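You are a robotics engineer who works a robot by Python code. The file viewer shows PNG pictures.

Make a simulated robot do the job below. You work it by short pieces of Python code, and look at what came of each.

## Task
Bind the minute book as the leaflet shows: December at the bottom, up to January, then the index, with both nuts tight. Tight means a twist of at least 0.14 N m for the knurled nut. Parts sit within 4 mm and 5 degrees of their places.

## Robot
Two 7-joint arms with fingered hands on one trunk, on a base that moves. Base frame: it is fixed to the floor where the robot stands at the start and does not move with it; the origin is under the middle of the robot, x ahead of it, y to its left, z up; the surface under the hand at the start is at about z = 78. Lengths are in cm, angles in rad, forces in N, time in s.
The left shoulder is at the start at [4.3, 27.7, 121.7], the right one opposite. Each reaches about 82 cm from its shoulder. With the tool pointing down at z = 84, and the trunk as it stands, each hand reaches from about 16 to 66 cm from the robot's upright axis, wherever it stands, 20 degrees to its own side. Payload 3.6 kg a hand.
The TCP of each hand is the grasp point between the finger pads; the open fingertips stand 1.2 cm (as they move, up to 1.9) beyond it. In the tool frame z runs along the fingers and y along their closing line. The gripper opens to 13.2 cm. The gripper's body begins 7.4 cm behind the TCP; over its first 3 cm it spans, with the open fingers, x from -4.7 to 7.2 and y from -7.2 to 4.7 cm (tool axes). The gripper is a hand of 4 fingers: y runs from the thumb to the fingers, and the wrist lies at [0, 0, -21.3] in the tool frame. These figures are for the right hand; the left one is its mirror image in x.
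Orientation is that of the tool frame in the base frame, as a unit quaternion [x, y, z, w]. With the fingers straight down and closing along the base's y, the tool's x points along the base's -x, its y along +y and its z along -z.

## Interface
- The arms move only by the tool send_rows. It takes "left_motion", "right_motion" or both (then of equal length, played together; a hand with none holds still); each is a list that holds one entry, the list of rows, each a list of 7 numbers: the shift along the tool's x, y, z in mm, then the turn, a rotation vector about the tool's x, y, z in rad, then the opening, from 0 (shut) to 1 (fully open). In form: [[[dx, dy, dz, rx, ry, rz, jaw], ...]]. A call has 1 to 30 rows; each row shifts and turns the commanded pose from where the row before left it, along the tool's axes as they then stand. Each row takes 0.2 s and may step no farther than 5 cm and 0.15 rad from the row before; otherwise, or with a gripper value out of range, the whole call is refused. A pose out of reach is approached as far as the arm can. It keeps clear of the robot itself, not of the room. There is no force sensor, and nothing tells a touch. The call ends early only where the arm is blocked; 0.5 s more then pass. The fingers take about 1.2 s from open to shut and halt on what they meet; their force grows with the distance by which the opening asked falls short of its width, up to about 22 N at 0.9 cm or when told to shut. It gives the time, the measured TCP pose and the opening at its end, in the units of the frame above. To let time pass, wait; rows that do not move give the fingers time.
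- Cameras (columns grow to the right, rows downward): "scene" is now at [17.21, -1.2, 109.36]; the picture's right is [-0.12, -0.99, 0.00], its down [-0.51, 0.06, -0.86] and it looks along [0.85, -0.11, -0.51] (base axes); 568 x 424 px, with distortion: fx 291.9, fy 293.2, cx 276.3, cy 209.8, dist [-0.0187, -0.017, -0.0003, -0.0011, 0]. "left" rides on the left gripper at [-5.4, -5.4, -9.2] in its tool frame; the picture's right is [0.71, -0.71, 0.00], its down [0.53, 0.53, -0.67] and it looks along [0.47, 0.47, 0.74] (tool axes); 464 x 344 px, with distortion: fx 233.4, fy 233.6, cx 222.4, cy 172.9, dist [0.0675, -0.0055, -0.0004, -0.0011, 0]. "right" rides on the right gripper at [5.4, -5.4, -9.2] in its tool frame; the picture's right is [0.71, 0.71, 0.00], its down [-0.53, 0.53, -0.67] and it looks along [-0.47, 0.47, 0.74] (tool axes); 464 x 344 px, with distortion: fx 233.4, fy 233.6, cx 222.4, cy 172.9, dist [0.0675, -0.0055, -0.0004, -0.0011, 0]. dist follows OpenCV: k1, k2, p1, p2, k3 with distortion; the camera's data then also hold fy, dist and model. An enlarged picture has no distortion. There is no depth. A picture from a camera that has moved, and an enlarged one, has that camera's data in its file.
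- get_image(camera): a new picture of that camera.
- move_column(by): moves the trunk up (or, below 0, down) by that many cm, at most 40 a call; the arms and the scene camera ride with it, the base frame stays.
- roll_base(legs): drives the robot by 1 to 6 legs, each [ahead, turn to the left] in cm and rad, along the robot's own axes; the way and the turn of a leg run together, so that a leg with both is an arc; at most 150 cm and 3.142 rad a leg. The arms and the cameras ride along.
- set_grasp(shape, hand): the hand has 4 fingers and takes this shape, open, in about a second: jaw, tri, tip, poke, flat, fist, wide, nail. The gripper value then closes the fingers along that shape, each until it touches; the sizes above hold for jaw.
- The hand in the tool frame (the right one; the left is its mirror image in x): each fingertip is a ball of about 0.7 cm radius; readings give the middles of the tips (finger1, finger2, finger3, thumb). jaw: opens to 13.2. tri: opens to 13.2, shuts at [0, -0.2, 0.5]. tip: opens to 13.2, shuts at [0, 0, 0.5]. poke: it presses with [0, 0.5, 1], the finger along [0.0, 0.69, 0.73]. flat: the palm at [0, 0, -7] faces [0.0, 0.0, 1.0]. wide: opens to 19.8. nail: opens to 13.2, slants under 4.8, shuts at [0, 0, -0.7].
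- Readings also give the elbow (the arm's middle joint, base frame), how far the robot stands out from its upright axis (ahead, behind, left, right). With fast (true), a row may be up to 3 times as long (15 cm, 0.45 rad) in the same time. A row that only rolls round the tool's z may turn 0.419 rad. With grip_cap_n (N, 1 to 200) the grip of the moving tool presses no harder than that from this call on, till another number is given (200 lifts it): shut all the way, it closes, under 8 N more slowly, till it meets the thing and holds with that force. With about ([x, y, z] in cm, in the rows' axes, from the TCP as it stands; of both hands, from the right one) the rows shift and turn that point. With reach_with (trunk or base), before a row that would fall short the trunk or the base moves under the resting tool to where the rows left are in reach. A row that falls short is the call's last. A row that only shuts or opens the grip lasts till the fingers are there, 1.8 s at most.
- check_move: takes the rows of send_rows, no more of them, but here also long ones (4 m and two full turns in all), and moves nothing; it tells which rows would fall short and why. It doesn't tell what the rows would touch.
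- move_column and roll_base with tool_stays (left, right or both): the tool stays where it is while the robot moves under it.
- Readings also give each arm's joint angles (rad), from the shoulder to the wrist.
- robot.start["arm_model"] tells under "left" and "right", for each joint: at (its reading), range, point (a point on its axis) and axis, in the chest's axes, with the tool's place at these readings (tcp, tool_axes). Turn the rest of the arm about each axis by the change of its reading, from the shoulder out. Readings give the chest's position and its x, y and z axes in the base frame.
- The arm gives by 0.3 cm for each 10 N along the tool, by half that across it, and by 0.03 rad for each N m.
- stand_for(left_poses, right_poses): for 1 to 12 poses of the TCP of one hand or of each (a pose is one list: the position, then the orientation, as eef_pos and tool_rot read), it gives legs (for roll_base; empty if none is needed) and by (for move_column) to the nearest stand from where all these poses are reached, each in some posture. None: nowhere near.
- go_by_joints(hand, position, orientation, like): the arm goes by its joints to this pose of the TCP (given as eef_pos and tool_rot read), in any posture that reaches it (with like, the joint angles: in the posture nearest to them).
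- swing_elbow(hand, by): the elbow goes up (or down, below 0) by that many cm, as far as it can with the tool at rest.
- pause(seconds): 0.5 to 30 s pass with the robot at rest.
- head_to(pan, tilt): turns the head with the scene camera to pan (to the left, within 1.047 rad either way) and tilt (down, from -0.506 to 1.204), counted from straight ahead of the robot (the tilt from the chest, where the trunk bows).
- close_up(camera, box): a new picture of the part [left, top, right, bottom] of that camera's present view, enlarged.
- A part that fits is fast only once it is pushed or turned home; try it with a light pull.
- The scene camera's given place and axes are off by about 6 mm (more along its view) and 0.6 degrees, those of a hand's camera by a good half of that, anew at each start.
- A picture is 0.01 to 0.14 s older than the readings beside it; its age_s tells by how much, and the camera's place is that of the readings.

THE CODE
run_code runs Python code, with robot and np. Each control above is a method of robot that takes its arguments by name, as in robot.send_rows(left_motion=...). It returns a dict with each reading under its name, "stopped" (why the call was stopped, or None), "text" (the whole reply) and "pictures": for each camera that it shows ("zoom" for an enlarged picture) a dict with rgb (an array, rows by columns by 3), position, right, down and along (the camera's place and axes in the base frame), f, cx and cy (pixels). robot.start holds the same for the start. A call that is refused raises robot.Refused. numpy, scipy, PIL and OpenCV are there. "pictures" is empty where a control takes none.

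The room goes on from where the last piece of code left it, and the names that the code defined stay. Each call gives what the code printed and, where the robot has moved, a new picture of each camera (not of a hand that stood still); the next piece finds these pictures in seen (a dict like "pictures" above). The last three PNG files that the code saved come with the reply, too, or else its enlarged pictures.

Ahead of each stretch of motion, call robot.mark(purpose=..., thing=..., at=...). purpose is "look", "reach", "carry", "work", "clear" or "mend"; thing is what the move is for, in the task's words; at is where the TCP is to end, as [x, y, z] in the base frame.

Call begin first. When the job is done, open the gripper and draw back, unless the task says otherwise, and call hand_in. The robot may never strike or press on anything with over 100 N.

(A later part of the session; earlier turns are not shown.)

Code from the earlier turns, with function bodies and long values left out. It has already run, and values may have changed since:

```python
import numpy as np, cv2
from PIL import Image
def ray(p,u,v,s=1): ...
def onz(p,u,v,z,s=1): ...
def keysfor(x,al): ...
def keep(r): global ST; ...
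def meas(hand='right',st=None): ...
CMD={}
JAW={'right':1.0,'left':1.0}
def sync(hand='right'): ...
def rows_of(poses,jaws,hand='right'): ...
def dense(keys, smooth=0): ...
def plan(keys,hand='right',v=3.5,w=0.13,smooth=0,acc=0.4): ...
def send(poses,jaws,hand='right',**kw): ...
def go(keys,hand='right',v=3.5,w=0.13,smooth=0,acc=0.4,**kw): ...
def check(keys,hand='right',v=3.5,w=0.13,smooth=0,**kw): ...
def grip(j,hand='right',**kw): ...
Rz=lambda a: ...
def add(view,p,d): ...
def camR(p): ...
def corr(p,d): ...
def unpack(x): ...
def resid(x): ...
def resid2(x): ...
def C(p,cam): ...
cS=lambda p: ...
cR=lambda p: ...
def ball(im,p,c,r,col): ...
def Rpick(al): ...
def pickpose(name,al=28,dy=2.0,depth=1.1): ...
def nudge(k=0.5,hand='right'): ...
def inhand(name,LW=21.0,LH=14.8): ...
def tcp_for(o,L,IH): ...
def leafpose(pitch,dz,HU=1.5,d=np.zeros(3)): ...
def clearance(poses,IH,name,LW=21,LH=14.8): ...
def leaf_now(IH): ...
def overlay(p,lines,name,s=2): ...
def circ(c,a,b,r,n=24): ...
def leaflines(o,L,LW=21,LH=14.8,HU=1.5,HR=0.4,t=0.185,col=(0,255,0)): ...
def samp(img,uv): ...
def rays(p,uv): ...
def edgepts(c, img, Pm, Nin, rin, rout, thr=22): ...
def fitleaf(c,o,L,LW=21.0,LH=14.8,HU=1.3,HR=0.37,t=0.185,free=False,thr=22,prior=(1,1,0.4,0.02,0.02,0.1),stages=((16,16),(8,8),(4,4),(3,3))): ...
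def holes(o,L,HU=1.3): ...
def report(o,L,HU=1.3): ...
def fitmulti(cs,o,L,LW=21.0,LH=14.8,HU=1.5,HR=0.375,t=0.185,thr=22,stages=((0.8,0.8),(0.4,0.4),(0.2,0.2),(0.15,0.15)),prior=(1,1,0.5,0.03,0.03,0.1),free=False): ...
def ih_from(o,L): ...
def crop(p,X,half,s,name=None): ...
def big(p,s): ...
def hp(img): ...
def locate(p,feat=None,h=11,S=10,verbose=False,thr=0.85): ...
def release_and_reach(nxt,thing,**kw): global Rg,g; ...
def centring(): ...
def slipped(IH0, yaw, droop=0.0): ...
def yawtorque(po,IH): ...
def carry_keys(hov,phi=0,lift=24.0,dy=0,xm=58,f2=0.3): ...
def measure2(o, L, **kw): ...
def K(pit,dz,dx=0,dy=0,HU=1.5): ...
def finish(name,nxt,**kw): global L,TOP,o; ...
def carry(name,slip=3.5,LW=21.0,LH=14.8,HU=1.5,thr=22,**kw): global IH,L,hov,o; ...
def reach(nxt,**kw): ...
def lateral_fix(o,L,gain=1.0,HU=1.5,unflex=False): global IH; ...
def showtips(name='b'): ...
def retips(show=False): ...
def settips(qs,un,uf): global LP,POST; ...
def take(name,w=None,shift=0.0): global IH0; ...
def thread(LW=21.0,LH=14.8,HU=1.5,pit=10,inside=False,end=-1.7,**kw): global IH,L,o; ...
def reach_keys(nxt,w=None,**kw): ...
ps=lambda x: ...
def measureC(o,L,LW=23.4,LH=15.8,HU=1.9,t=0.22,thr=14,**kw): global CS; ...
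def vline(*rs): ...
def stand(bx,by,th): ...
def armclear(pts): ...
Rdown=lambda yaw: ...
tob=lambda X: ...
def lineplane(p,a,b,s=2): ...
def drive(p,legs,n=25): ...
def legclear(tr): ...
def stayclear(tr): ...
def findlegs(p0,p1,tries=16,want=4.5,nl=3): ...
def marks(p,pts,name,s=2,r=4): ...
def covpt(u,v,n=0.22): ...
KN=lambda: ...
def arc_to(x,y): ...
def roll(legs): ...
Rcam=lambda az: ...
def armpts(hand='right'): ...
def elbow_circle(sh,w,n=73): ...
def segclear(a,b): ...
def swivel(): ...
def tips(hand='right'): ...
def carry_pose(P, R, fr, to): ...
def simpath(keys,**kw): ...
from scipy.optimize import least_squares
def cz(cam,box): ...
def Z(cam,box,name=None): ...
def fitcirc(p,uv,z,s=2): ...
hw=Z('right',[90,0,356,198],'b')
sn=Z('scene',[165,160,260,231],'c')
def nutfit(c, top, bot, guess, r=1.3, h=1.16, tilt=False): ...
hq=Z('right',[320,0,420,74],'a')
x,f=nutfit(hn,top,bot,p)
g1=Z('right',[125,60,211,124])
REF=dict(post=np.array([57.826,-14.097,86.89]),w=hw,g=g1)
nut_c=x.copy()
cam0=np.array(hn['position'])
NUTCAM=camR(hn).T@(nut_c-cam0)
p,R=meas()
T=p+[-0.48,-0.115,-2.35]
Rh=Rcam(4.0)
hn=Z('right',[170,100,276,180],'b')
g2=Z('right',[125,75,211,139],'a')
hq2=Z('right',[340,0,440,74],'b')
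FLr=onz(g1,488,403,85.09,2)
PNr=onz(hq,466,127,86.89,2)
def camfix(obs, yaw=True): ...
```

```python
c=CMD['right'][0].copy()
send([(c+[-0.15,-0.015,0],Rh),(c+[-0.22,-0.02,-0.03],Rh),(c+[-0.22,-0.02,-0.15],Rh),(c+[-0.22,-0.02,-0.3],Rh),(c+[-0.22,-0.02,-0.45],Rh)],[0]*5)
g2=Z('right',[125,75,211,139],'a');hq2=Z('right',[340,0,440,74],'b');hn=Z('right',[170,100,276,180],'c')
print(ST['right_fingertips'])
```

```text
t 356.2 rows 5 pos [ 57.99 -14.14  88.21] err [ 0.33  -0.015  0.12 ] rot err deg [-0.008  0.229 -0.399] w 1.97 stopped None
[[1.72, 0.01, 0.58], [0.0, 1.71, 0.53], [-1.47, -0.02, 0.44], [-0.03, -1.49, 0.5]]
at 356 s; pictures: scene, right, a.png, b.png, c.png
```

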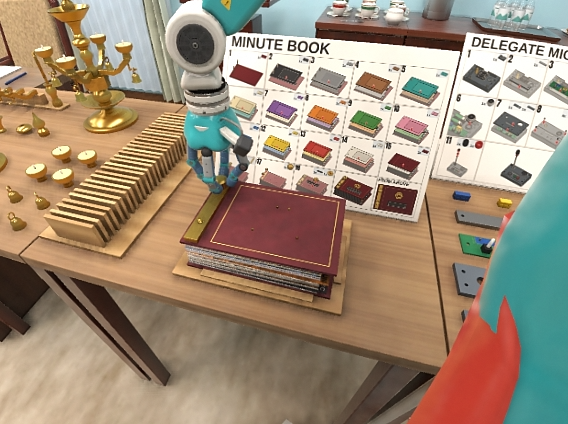

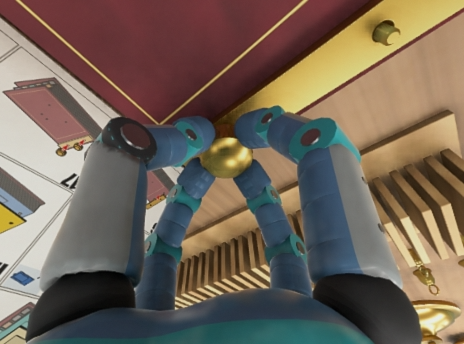

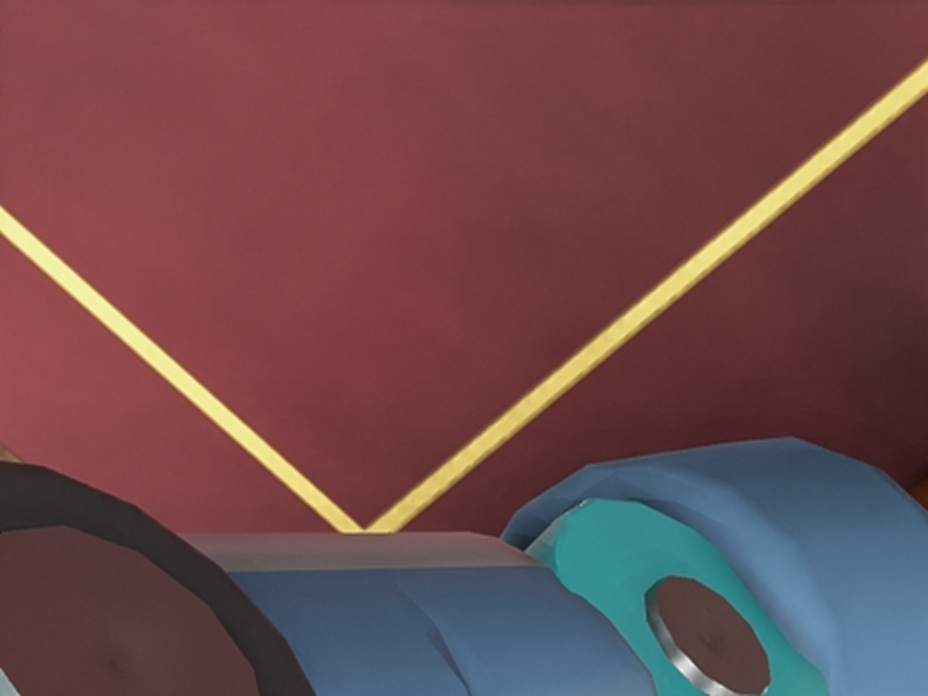

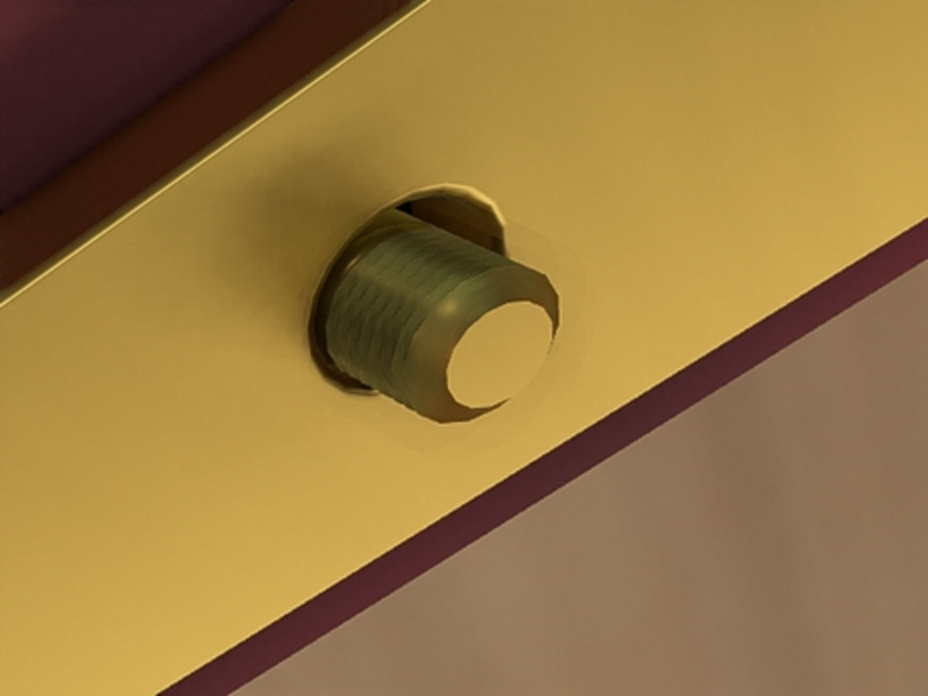

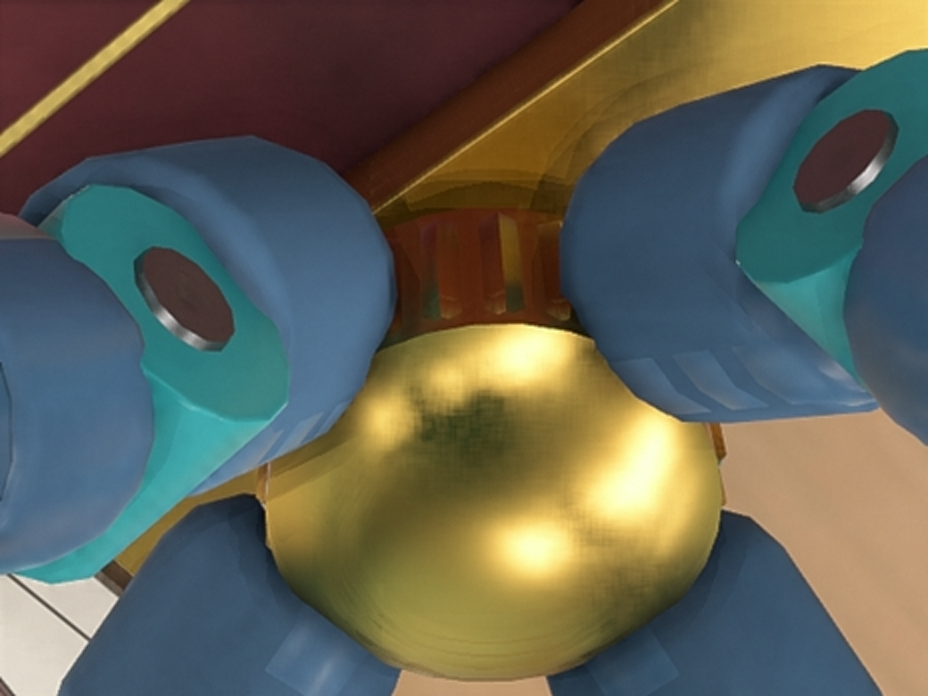

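```python
def nutstate(obs):
    dx,e=camfix(obs,True);c=obs[0][0]
    nut=np.array(c['position'])+dx[:3]+Rz(dx[3])@camR(c)@NUTCAM
    print(dx,round(e,3),'nut',nut,'to post',REF['post']-(nut-[0,0,1.16]));return REF['post']-(nut-[0,0,1.16])
nutstate([(g2,366,539,FLr),(hq2,499.5,354.5,PNr)])
```

```text
[-0.052  0.051 -0.039  0.001] 0.003 nut [ 57.859 -14.102  87.985] to post [-0.033  0.005  0.065]
at 356 s; pictures: none, as the robot has not moved
```

```python
for rows,kw in [([[0,0,0,0,0,0.4,0]]*3,dict(about=[0.125,0.11,0])),([[0,0,0.1,0,0,0.4,0]]*3,{}),([[0.3,0.3,0.1,0,0,0.4,0]]*3,{}),([[0,0,0,0,0,0.41,0]]*14,{})]:
    try: print(robot.check_move(right_motion=[rows],**kw)['text'])
    except Exception as e: print('ERR',e)
```

```text
every row is in reach
right fingertips at the last pose, as now bent (base frame): [[56.9, -12.7, 87.5], [59.2, -13.5, 87.5], [58.3, -15.6, 87.6], [56.3, -14.8, 87.5]]
every row is in reach
right fingertips at the last pose, as now bent (base frame): [[57.1, -12.6, 87.5], [59.4, -13.4, 87.5], [58.5, -15.5, 87.6], [56.5, -14.8, 87.5]]
every row is in reach
right fingertips at the last pose, as now bent (base frame): [[57.0, -12.5, 87.5], [59.3, -13.3, 87.5], [58.4, -15.4, 87.6], [56.4, -14.7, 87.5]]
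every row is in reach
right fingertips at the last pose, as now bent (base frame): [[56.4, -15.1, 87.5], [56.8, -12.8, 87.5], [59.1, -13.3, 87.6], [58.7, -15.4, 87.5]]
at 356 s; pictures: scene
```

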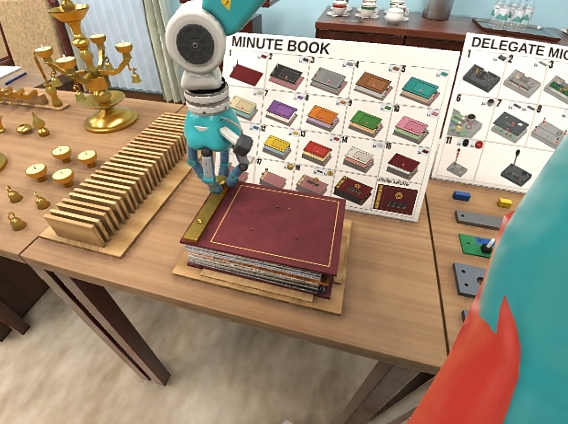

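```python
robot.mark(purpose='work',thing='first knurled nut',at=[57.85,-14.1,87.2])
def twist(angs,dzs,off=(0,0,0),shift=(0,0,0),jaw=0.0,**kw):
    c,R=CMD['right'];off=np.array(off,float);ax=c+R@off;po=[];a=0;z=0;n=len(angs)
    for i,(da,dz) in enumerate(zip(angs,dzs)):
        a+=da;z+=dz;R1=Rz(-a)@R;po.append((ax+np.array(shift)*(i+1)/n-[0,0,z]-R1@off,R1))
    r=send(po,[jaw]*n,**kw);f=np.array(ST['right_fingertips']);print('q7',ST['right_joint angles'][6],'tips',f.tolist(),'centre',np.round([(f[0,0]+f[2,0])/2,(f[1,1]+f[3,1])/2],3));return r
r=twist([0,0.05,0.1]+[0.145]*9+[0.1],[0.1,0.08,0.02]+[0.003]*10,off=(0.125,0.11,0))
hn=Z('right',[170,100,276,180],'a');so=Z('scene',[185,160,260,216],'b')
```

```text
t 359.3 rows 13 pos [ 57.6  -14.16  87.89] err [ 0.171 -0.001  0.03 ] rot err deg [-0.162 -0.007 -0.144] w 1.96 stopped None
q7 -1.333 tips [[1.72, 0.01, 0.58], [0.0, 1.71, 0.53], [-1.48, 0.02, 0.44], [-0.03, -1.49, 0.5]] centre [0.12 0.11]
at 359 s; pictures: scene, right, a.png, b.png
```

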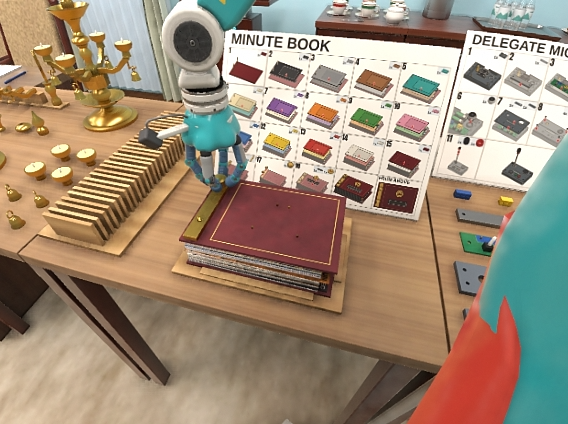

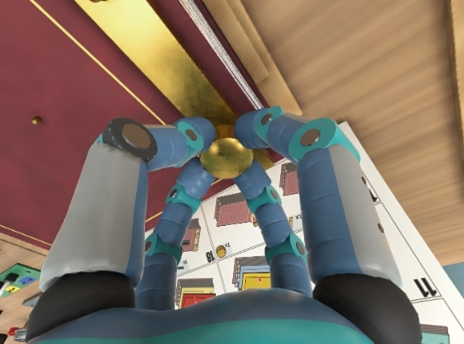

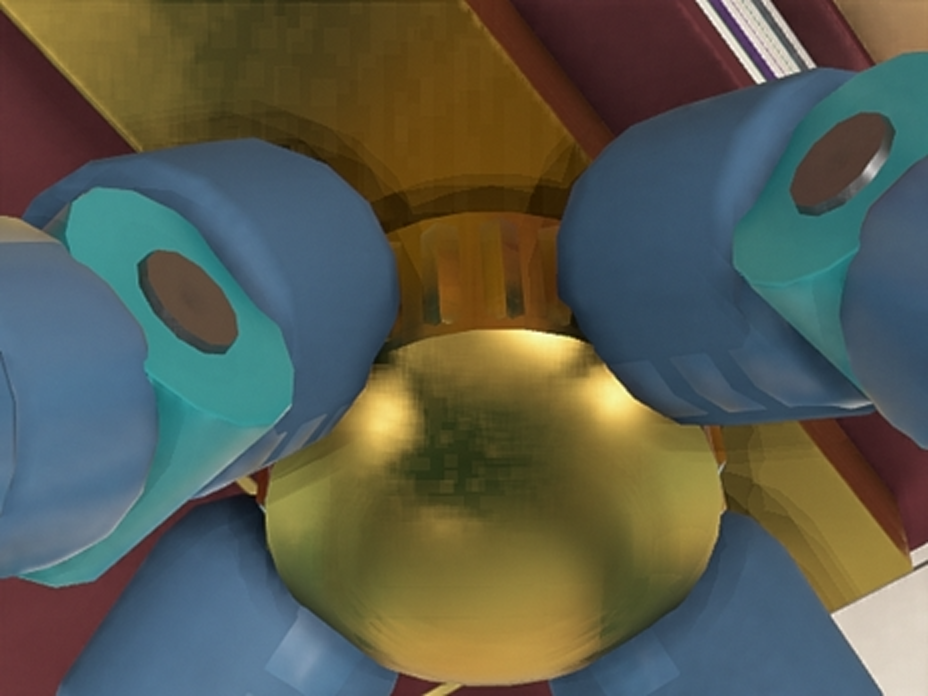

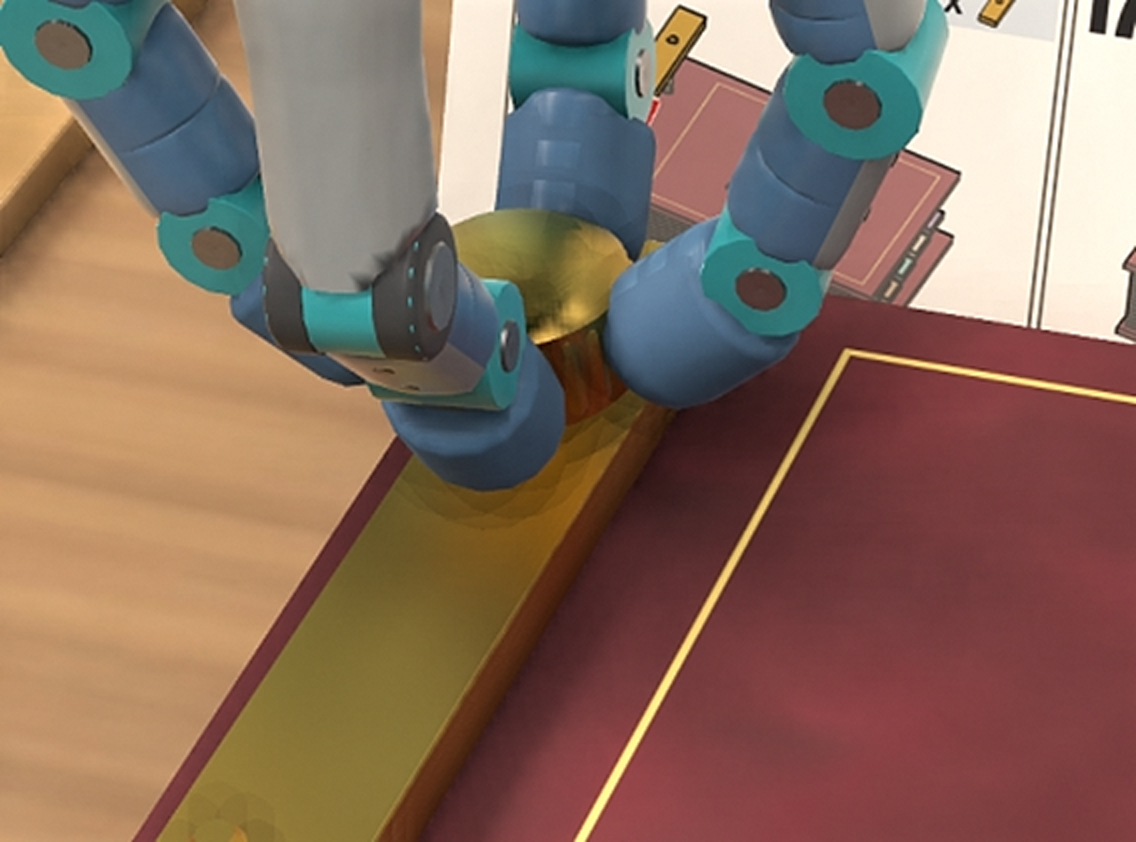

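```python
print(ST['chest position'],ST['chest axes'],ST['trunk travel left (down, up)'],ST['robot x, y, heading'],ST['head pan, tilt'],ST['right_elbow'])
print(so['position'],so['along'],sn['position'],sn['along'])
print('FL',onz(so,848,353,85,2))
hw=Z('right',[0,0,232,172],'a')
top=[(505,329),(400,346),(585,339),(266,520),(721,505),(275,475),(714,455)];bot=[(490,212),(420,220),(545,216)]
x,f=nutfit(hn,top,bot,meas()[0]);print(x,f)
xs,f=nutfit(so,[(545,343),(580,331),(606,311),(460,240),(622,242)],[(570,424),(600,412),(628,391)],x);print(xs,f)
```

```text
[9.97, -39.14, 129.21] [[0.5542, 0.8323, -0.0036], [-0.8323, 0.5543, 0.0001], [0.0021, 0.0029, 1.0]] [-57.5, 10.1] [9.65, -39.53, 0.984] [-0.78, 0.752] [61.18, -33.75, 130.5]
[ 21.445 -31.453 117.956] [ 0.708  0.147 -0.691] [ 21.445 -31.423 118.406] [ 0.708  0.147 -0.691]
FL [ 60.547 -16.8    85.   ]
[ 57.618 -14.111  87.87 ] [-0.009 -0.007  0.013  0.014 -0.007 -0.018  0.001 -0.005  0.013  0.   ]
[ 60.4   -12.864  85.534] [-0.054 -0.069 -0.115 -0.09   0.019  0.067  0.051  0.022]
at 359 s; pictures: a.png
```

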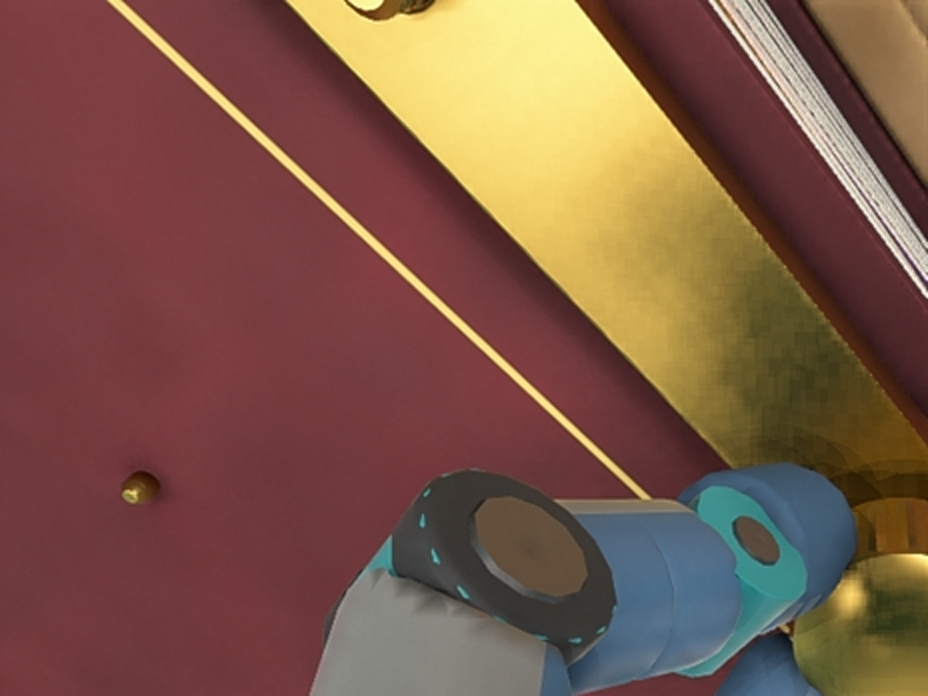

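```python
def nutz(c,top,bot,xy):
    out=[]
    for pts,rr,dz in [(top,1.3,1.16),(bot,1.32,0)]:
        for u,v in pts:
            s=least_squares(lambda z:[np.linalg.norm(onz(c,u,v,z[0],2)[:2]-xy)-rr],[86.3+dz]);out.append(round(s.x[0]-dz,3))
    return out
PFS=np.array([57.72,-14.03])
print(nutz(so,[(545,343),(580,331)],[(570,424),(600,412)],PFS))
angs=[0.15,0.25]+[0.33]*10+[0.25,0.15]
try:
    r=twist(angs,[0.006]*14,off=(0.125,0.11,0),shift=(0.1,0,0))
except robot.Refused as e:
    print('refused',e)
    r=twist(angs,[0.006]*14,off=(0.125,0.11,0),shift=(0.1,0,0),fast=True)
hn=Z('right',[170,100,276,180],'a');so=Z('scene',[185,160,260,216],'b')
```

```text
[np.float64(86.666), np.float64(86.661), np.float64(86.65), np.float64(86.64)]
t 362.6 rows 14 pos [ 58.14 -13.97  87.43] err [ 0.346  0.058 -0.346] rot err deg [-0.441  0.205  0.065] w 2.03 stopped None
q7 2.705 tips [[1.72, 0.01, 0.58], [0.0, 1.71, 0.53], [-1.48, 0.02, 0.44], [0.07, -1.49, 0.42]] centre [0.12 0.11]
at 363 s; pictures: scene, right, a.png, b.png
```

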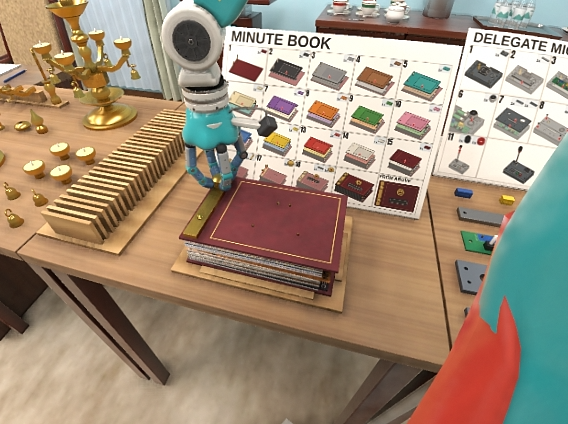

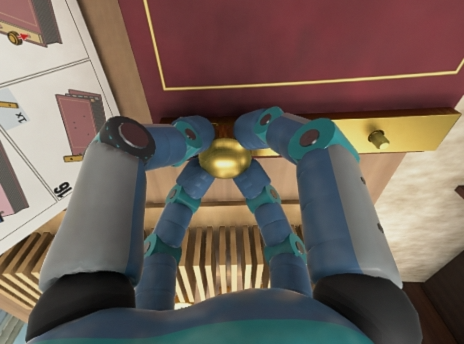

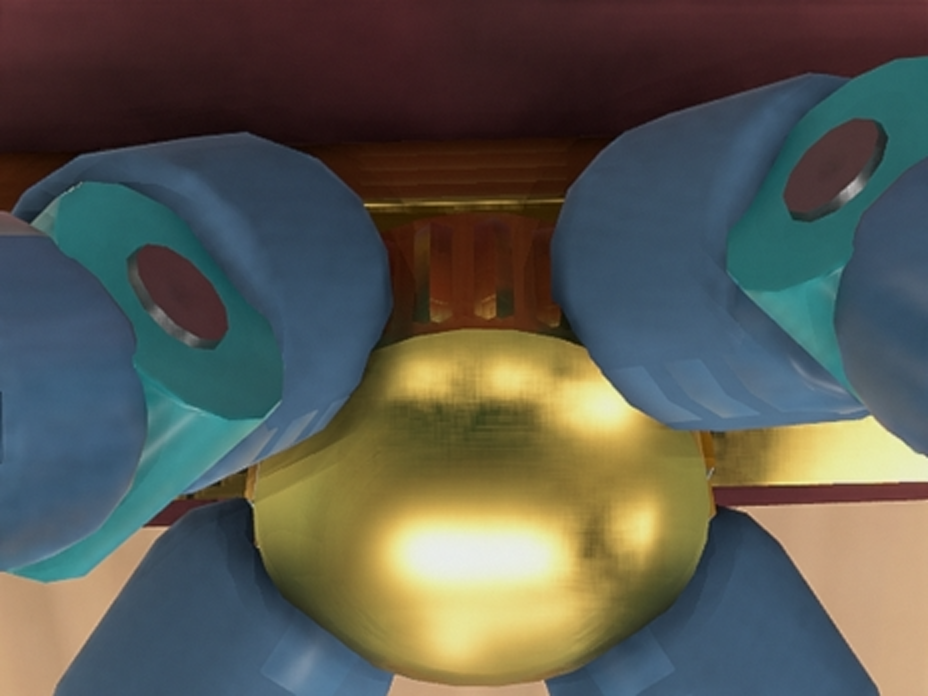

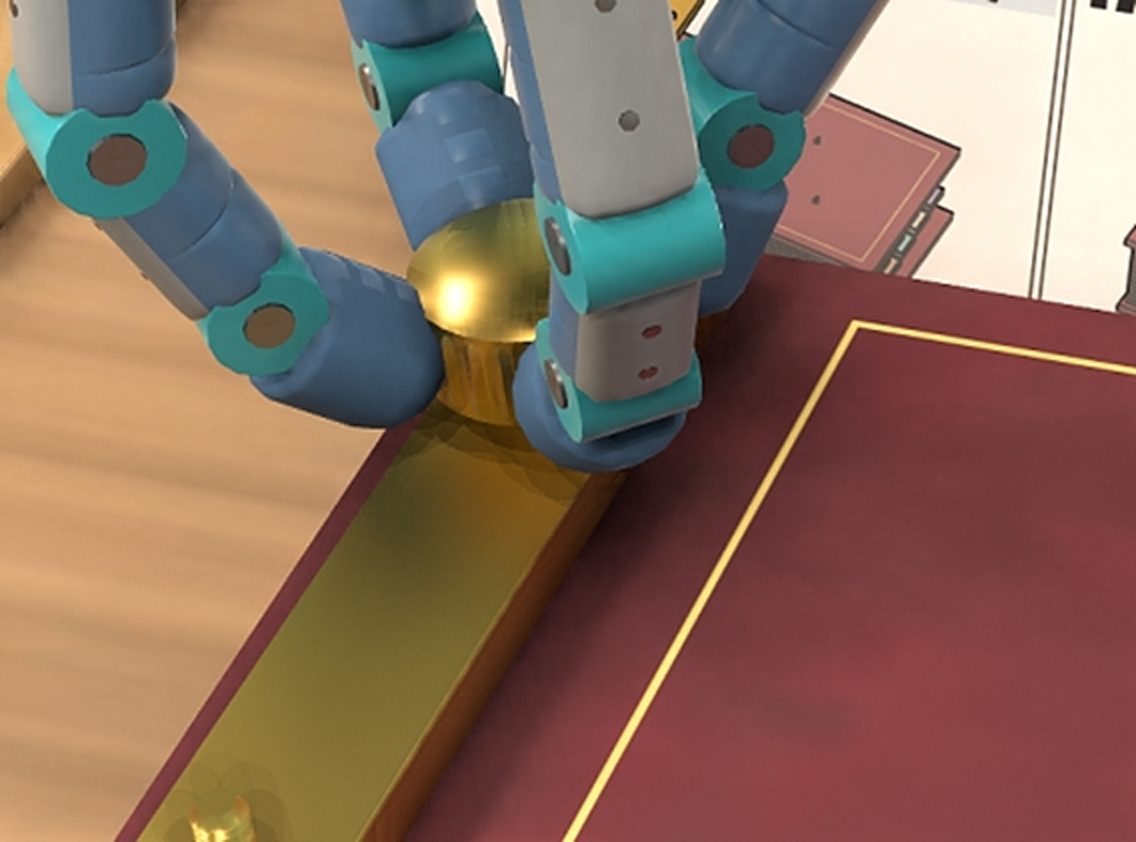

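```python
print(ST['chest position'],'FL',onz(so,856,325,85,2))
print(nutz(so,[(500,340),(460,335),(530,341)],[(500,424),(470,419),(515,425)],PFS))
top=[(490,329),(400,342),(570,340),(253,505),(711,500),(265,460),(704,455)];bot=[(475,213),(420,218),(535,219)]
x,f=nutfit(hn,top,bot,meas()[0]);print(x,f)
hw=Z('right',[140,40,420,200],'a');sw=Z('scene',[160,160,370,316],'b')
```

```text
[9.99, -39.1, 128.94] FL [ 60.608 -16.88   85.   ]
[np.float64(86.398), np.float64(86.407), np.float64(86.353), np.float64(86.385), np.float64(86.385), np.float64(86.378)]
[ 57.982 -14.193  87.65 ] [-0.004 -0.004  0.005  0.006 -0.007 -0.01   0.006 -0.002  0.014 -0.007]
at 363 s; pictures: a.png, b.png
```

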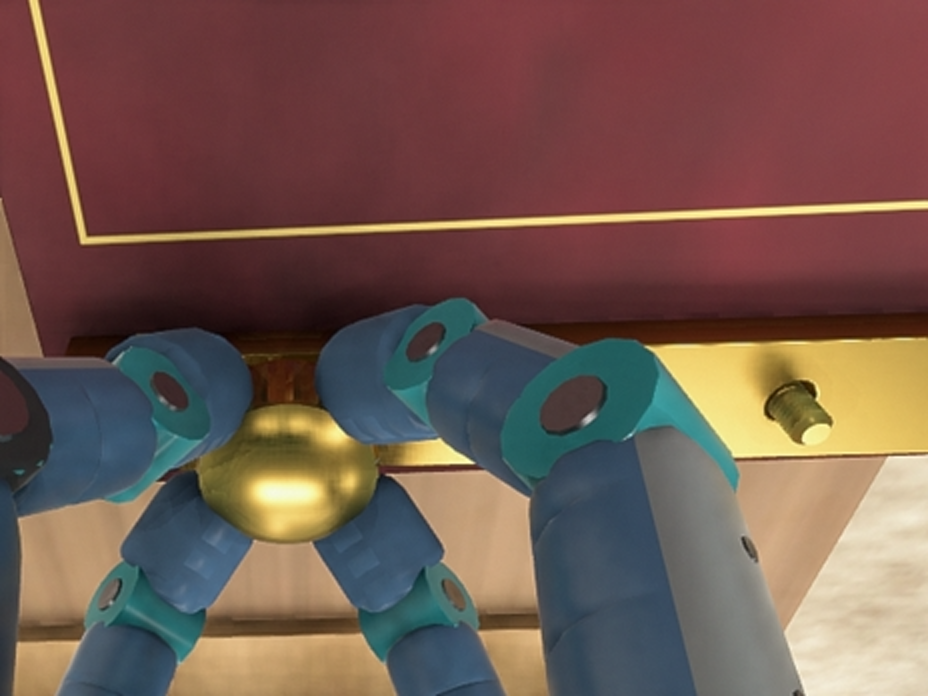

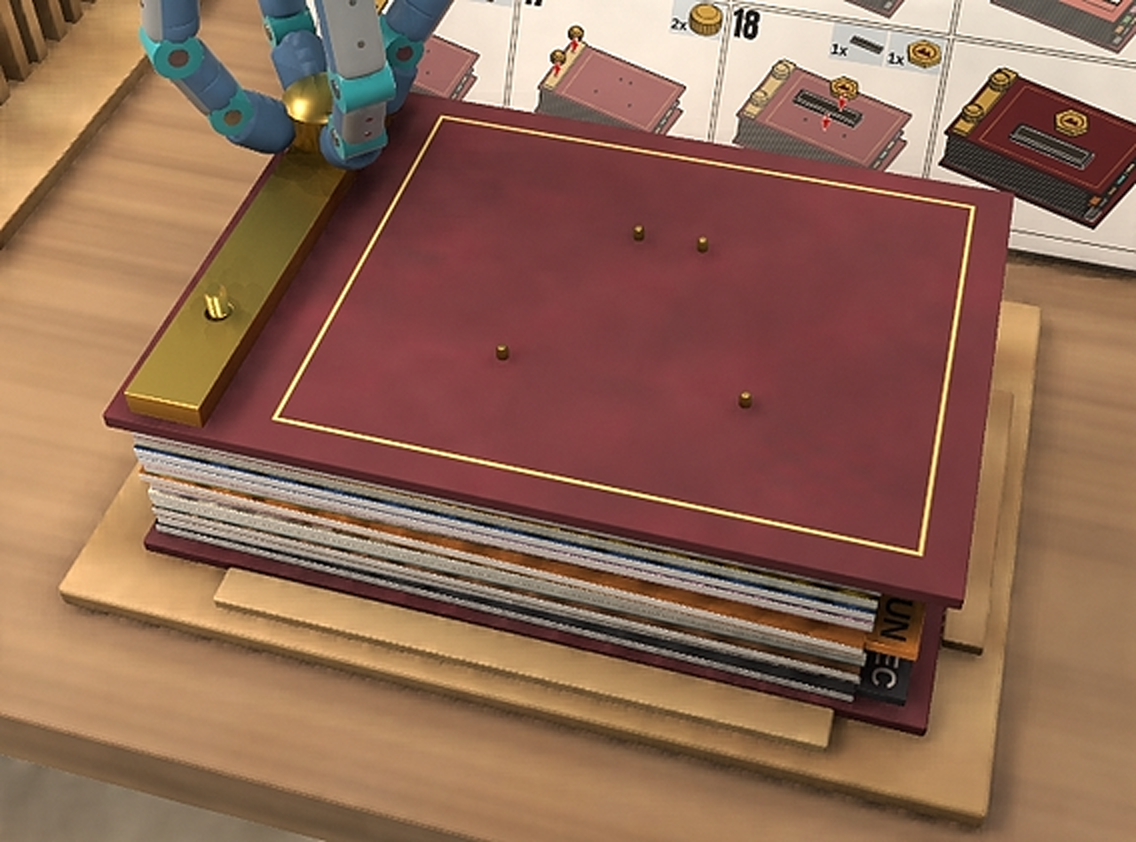

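```python
def prof(total,vmax=0.41):
    n=int(np.ceil(abs(total)/vmax))+1
    while True:
        w=np.minimum(1,np.minimum(np.arange(1,n+1),np.arange(n,0,-1))*0.42)
        if abs(total)/w.sum()<=vmax:return list(total*w/w.sum())
        n+=1
def windback(target,total,jaw=0.29):
    c,R=CMD['right'];angs=prof(-total);n=len(angs);a=np.cumsum(angs)
    po=[(c,R)]+[(c+(np.array(target)-c)*(i+1)/n,Rz(-a[i])@R) for i in range(n)]
    r=send(po,[jaw]*(n+1));print('q7',ST['right_joint angles'][6]);return r
print(CMD['right'][0])
r=windback([57.70,-14.07,87.86],5.5)
hn=Z('right',[170,100,276,180],'a');so=Z('scene',[185,160,260,216],'b')
```

```text
[ 57.794 -14.028  87.776]
t 367.2 rows 16 pos [ 57.74 -14.11  87.93] err [ 0.04 -0.04  0.07] rot err deg [ 0.005  0.115 -0.003] w 3.86 stopped None
q7 -2.721
at 367 s; pictures: scene, right, a.png, b.png
```

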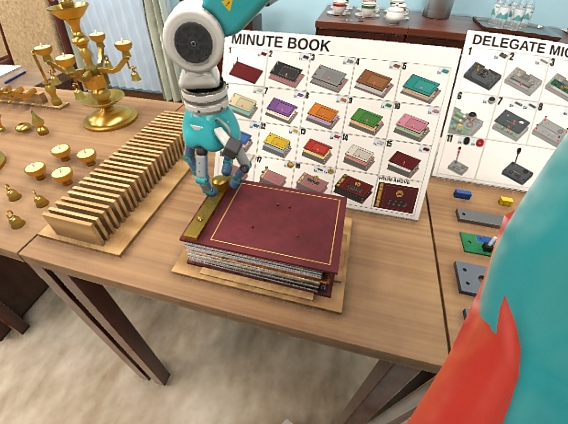

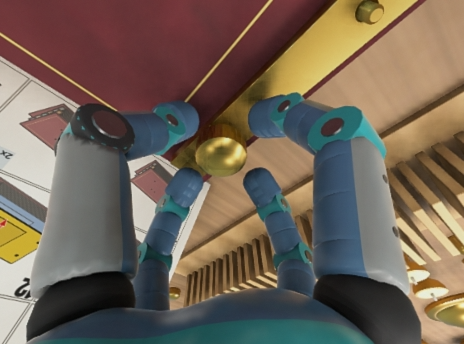

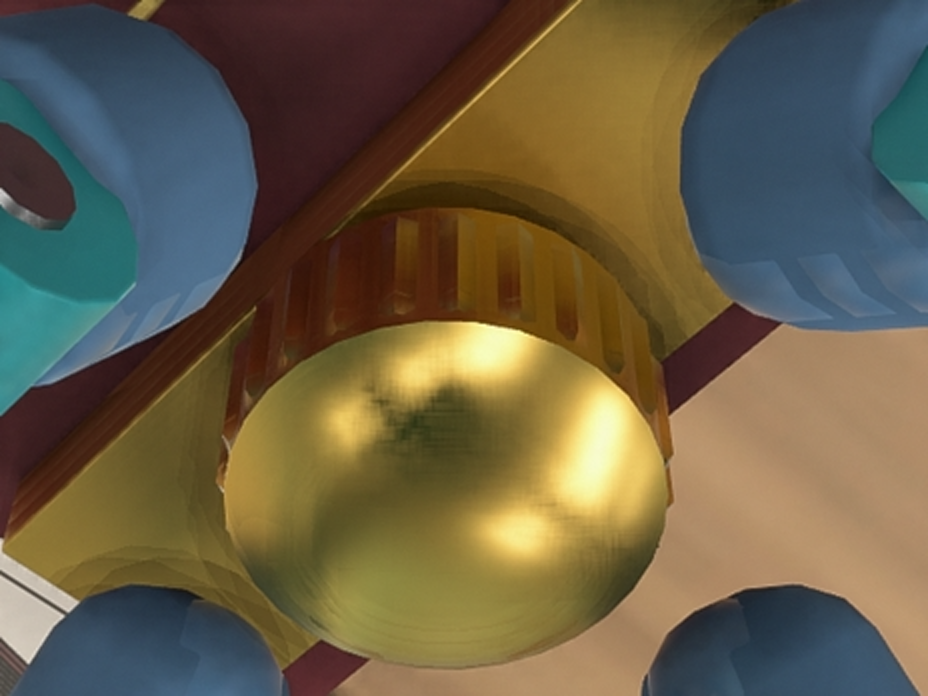

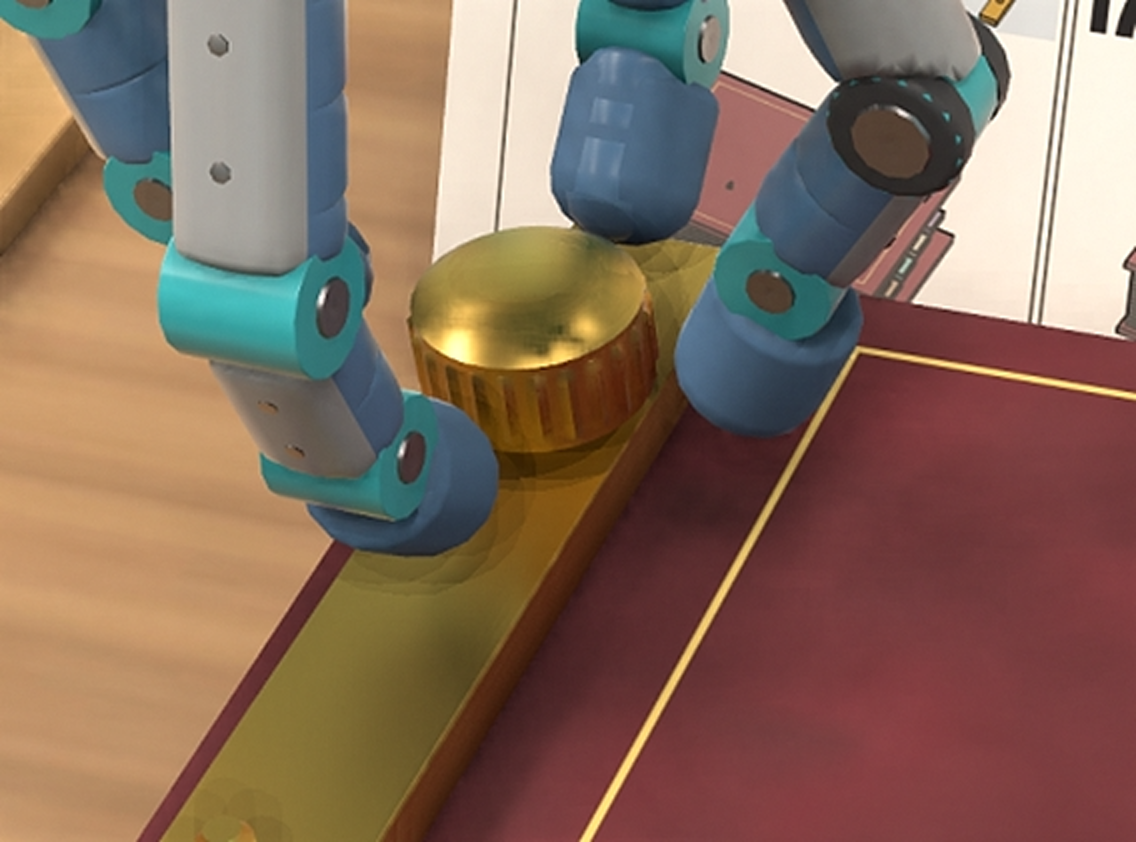

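```python
p,R=meas()
top=[(455,321),(340,344),(570,355),(224,495),(666,500),(255,404),(636,410),(445,668),(300,624),(600,618)];bot=[(450,208),(350,222),(560,235)]
x,f=nutfit(hn,top,bot,p);print(x,f)
CAMT=np.array([5.45,-5.48,-9.28])+Rcam(0).T@np.zeros(3)
def intool(c,X):
    # point in the tool frame, by the camera's own given pose (rigid mount)
    Mc=np.array([[0.7071,0.7071,0],[-0.526,0.525,-0.669],[-0.473,0.473,0.743]]).T
    return np.array([5.17,-5.34,-9.13])+Mc@(camR(c).T@(np.array(X)-np.array(c['position'])))
print('tool',R.T@(x-p),intool(hn,x),'first grip',np.array([5.17,-5.34,-9.13])+np.array([[0.7071,0.7071,0],[-0.526,0.525,-0.669],[-0.473,0.473,0.743]]).T@NUTCAM)
xs,f=nutfit(so,[(510,370),(450,359),(590,355),(412,315),(648,290),(632,325)],[(530,452),(600,435),(645,398)],x);print(xs,f)
print('FL',onz(so,859,351,85,2))
print(nutz(so,[(510,370),(450,359),(590,355)],[(530,452),(600,435)],PFS+[0.05,-0.08]))
```

```text
[ 57.928 -14.198  87.565] [-0.005 -0.021 -0.02  -0.003  0.005 -0.    -0.007 -0.001 -0.009 -0.001  0.002  0.029  0.011]
tool [-0.196 -0.072  0.364] [-0.199 -0.089  0.335] first grip [0.104 0.035 0.128]
[ 58.176 -13.924  87.135] [-0.005  0.018  0.015  0.008  0.041  0.02   0.003 -0.024 -0.039]
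FL [ 60.596 -16.911  85.   ]
[np.float64(86.33), np.float64(86.314), np.float64(86.31), np.float64(86.336), np.float64(86.358)]
at 367 s; pictures: none, as the robot has not moved
```

```python
def stroke(total,dz,pre=(0,0,0),vmax=0.38,**kw):
    c,R=CMD['right'];c1=c+np.array(pre);angs=prof(total,vmax);a=np.cumsum(angs);n=len(a)
    po=([(c1,R)] if np.linalg.norm(pre)>0 else []);j=[JAW['right']]*len(po)
    po+=[(c1,R)]+[(c1-[0,0,dz*a[i]/total],Rz(-a[i])@R) for i in range(n)];j+=[0.0]*(n+1)
    r=send(po,j,**kw);f=np.array(ST['right_fingertips']);print('q7',ST['right_joint angles'][6],'tips',f.tolist(),'centre',np.round([(f[0,0]+f[2,0])/2,(f[1,1]+f[3,1])/2],3));return r
r=stroke(5.4,0.28,pre=(0.14,-0.03,-0.08),grip_cap_n=12)
hn=Z('right',[170,100,276,180],'a');so=Z('scene',[185,160,260,216],'b')
```

```text
t 371.9 rows 18 pos [ 57.93 -14.1   87.38] err [ 0.09  0.   -0.12] rot err deg [ 0.061  0.15  -0.11 ] w 2.06 stopped None
q7 2.625 tips [[1.51, 0.0, 0.47], [0.11, 1.59, 0.4], [-1.69, -0.02, 0.47], [0.03, -1.55, 0.47]] centre [-0.09  0.02]
at 372 s; pictures: scene, right, a.png, b.png
```

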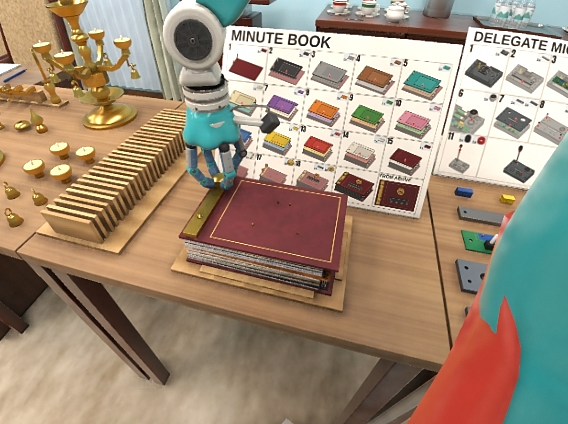

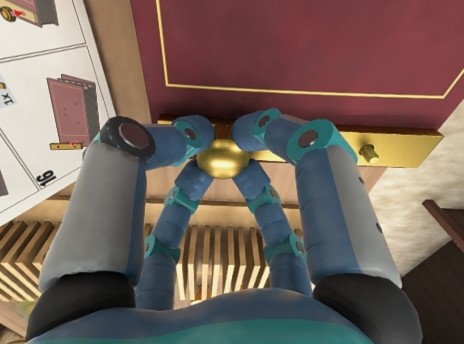

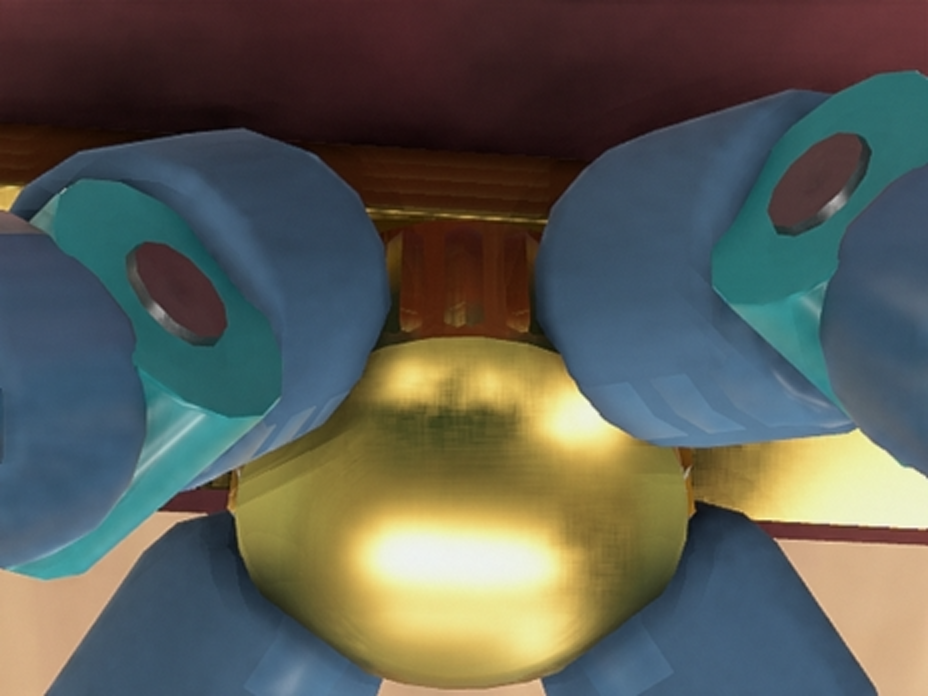

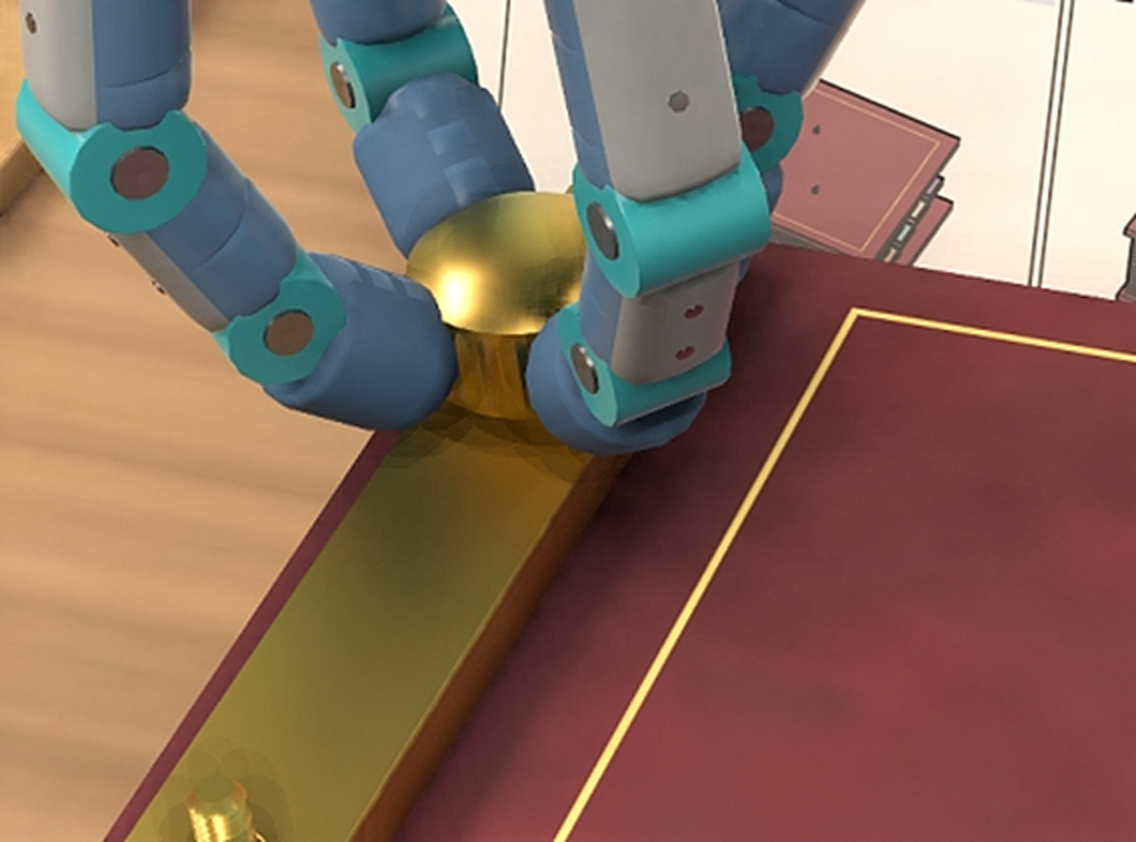

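```python
FLs=onz(so,857,314,85,2);print(ST['chest position'],'FL',FLs)
ax=PFS+(FLs[:2]-np.array([60.547,-16.8]))
print(nutz(so,[(505,334),(460,328),(540,332)],[(505,418),(470,412),(528,418)],ax))
top=[(460,337),(390,346),(550,352),(235,510),(690,515),(250,462),(680,465)];bot=[(460,222),(420,224),(520,227)]
x,f=nutfit(hn,top,bot,meas()[0]);print(x,f,intool(hn,x))
hq=Z('right',[320,115,420,190],'a');hg=Z('right',[130,50,230,125],'b')
```

```text
[9.94, -39.04, 128.76] FL [ 60.586 -16.917  85.   ]
[np.float64(86.279), np.float64(86.259), np.float64(86.276), np.float64(86.261), np.float64(86.233), np.float64(86.274)]
[ 57.901 -14.263  87.567] [ 0.002  0.007 -0.009  0.008  0.002 -0.016 -0.005 -0.004  0.006  0.005] [-0.051 -0.083  0.017]
at 372 s; pictures: a.png, b.png
```

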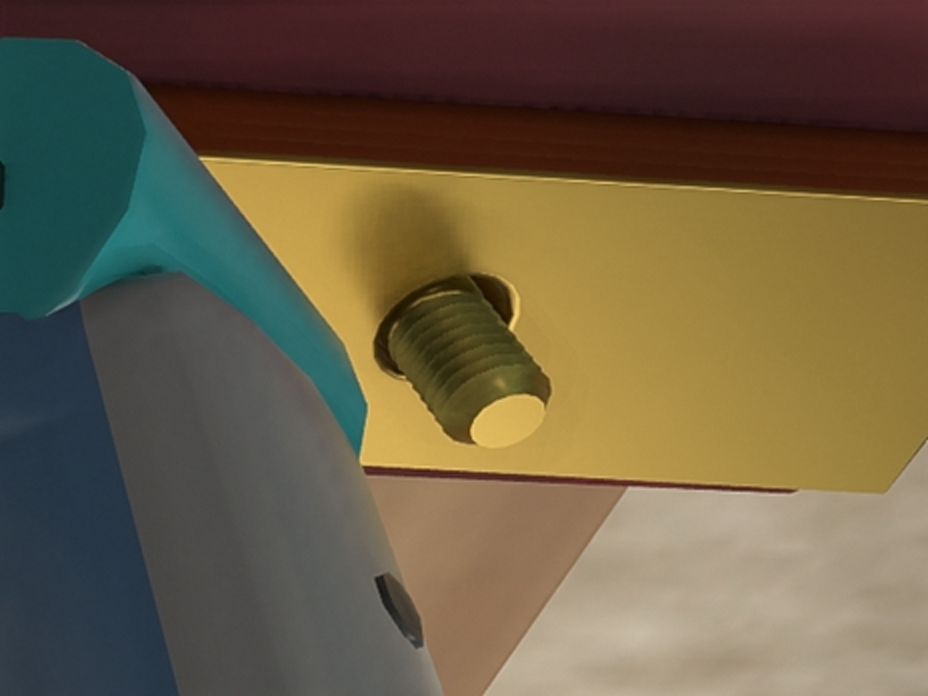

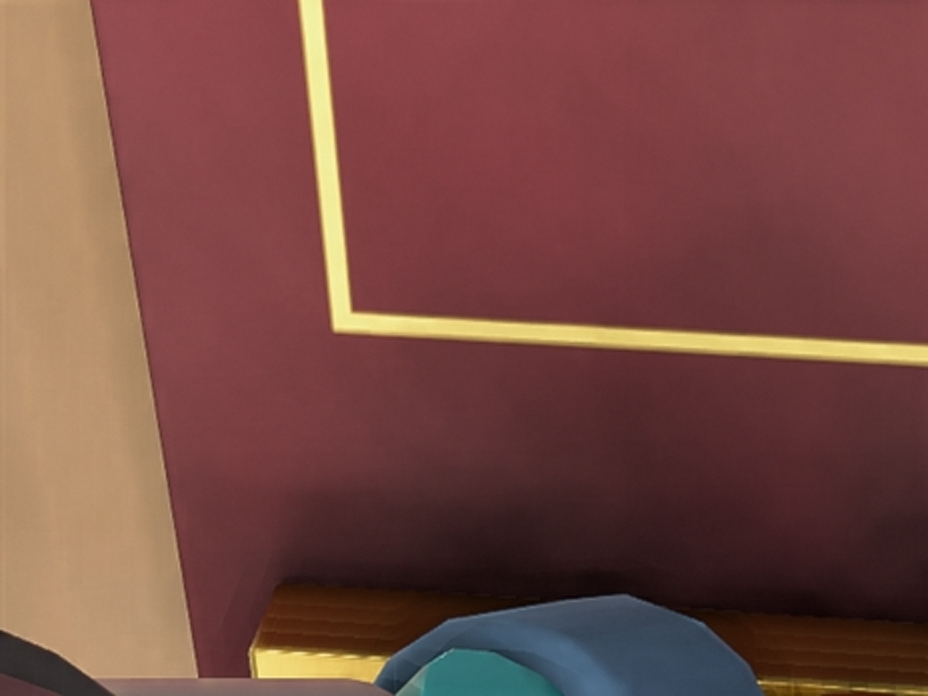

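```python
AX=np.array([57.86,-14.11])
z=CMD['right'][0][2]+0.13
for k in range(3):
    windback([AX[0],AX[1],z],5.4 if k==0 else 5.5,jaw=0.27)
    stroke(5.5,0.085,vmax=0.41)
    z=CMD['right'][0][2]+0.03
hn=Z('right',[170,100,276,180],'a');so=Z('scene',[185,160,260,216],'b')
```

```text
t 376.3 rows 16 pos [ 57.91 -14.23  87.61] err [ 0.05 -0.12 -0.02] rot err deg [-0.229  0.009 -0.003] w 3.56 stopped None
q7 -2.728
t 380.8 rows 16 pos [ 57.99 -14.18  87.47] err [ 0.13  -0.07  -0.075] rot err deg [-0.215 -0.079 -0.297] w 2.24 stopped None
q7 2.74 tips [[1.54, -0.05, 0.51], [0.02, 1.71, 0.49], [-1.72, -0.03, 0.37], [0.0, -1.58, 0.32]] centre [-0.09   0.065]
t 385.1 rows 16 pos [ 57.98 -14.09  87.52] err [ 0.12   0.02  -0.055] rot err deg [ 0.11  -0.119 -0.117] w 3.55 stopped None
q7 -2.719
t 389.7 rows 16 pos [ 57.96 -14.19  87.29] err [ 0.1  -0.08 -0.2 ] rot err deg [ 0.    0.   -0.19] w 2.09 stopped None
q7 2.747 tips [[1.64, 0.03, 0.39], [0.02, 1.66, 0.41], [-1.58, -0.03, 0.54], [-0.03, -1.49, 0.51]] centre [0.03  0.085]
t 394.2 rows 16 pos [ 57.87 -14.06  87.41] err [ 0.01  0.05 -0.11] rot err deg [-0.229  0.009 -0.117] w 3.66 stopped None
q7 -2.716
t 398.4 rows 16 pos [ 57.9  -14.03  87.2 ] err [ 0.04   0.08  -0.235] rot err deg [ 0.108  0.039 -0.043] w 2.1 stopped None
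q7 2.749 tips [[1.57, -0.02, 0.47], [0.03, 1.73, 0.46], [-1.71, 0.05, 0.57], [0.07, -1.61, 0.51]] centre [-0.07  0.06]
at 398 s; pictures: scene, right, a.png, b.png
```

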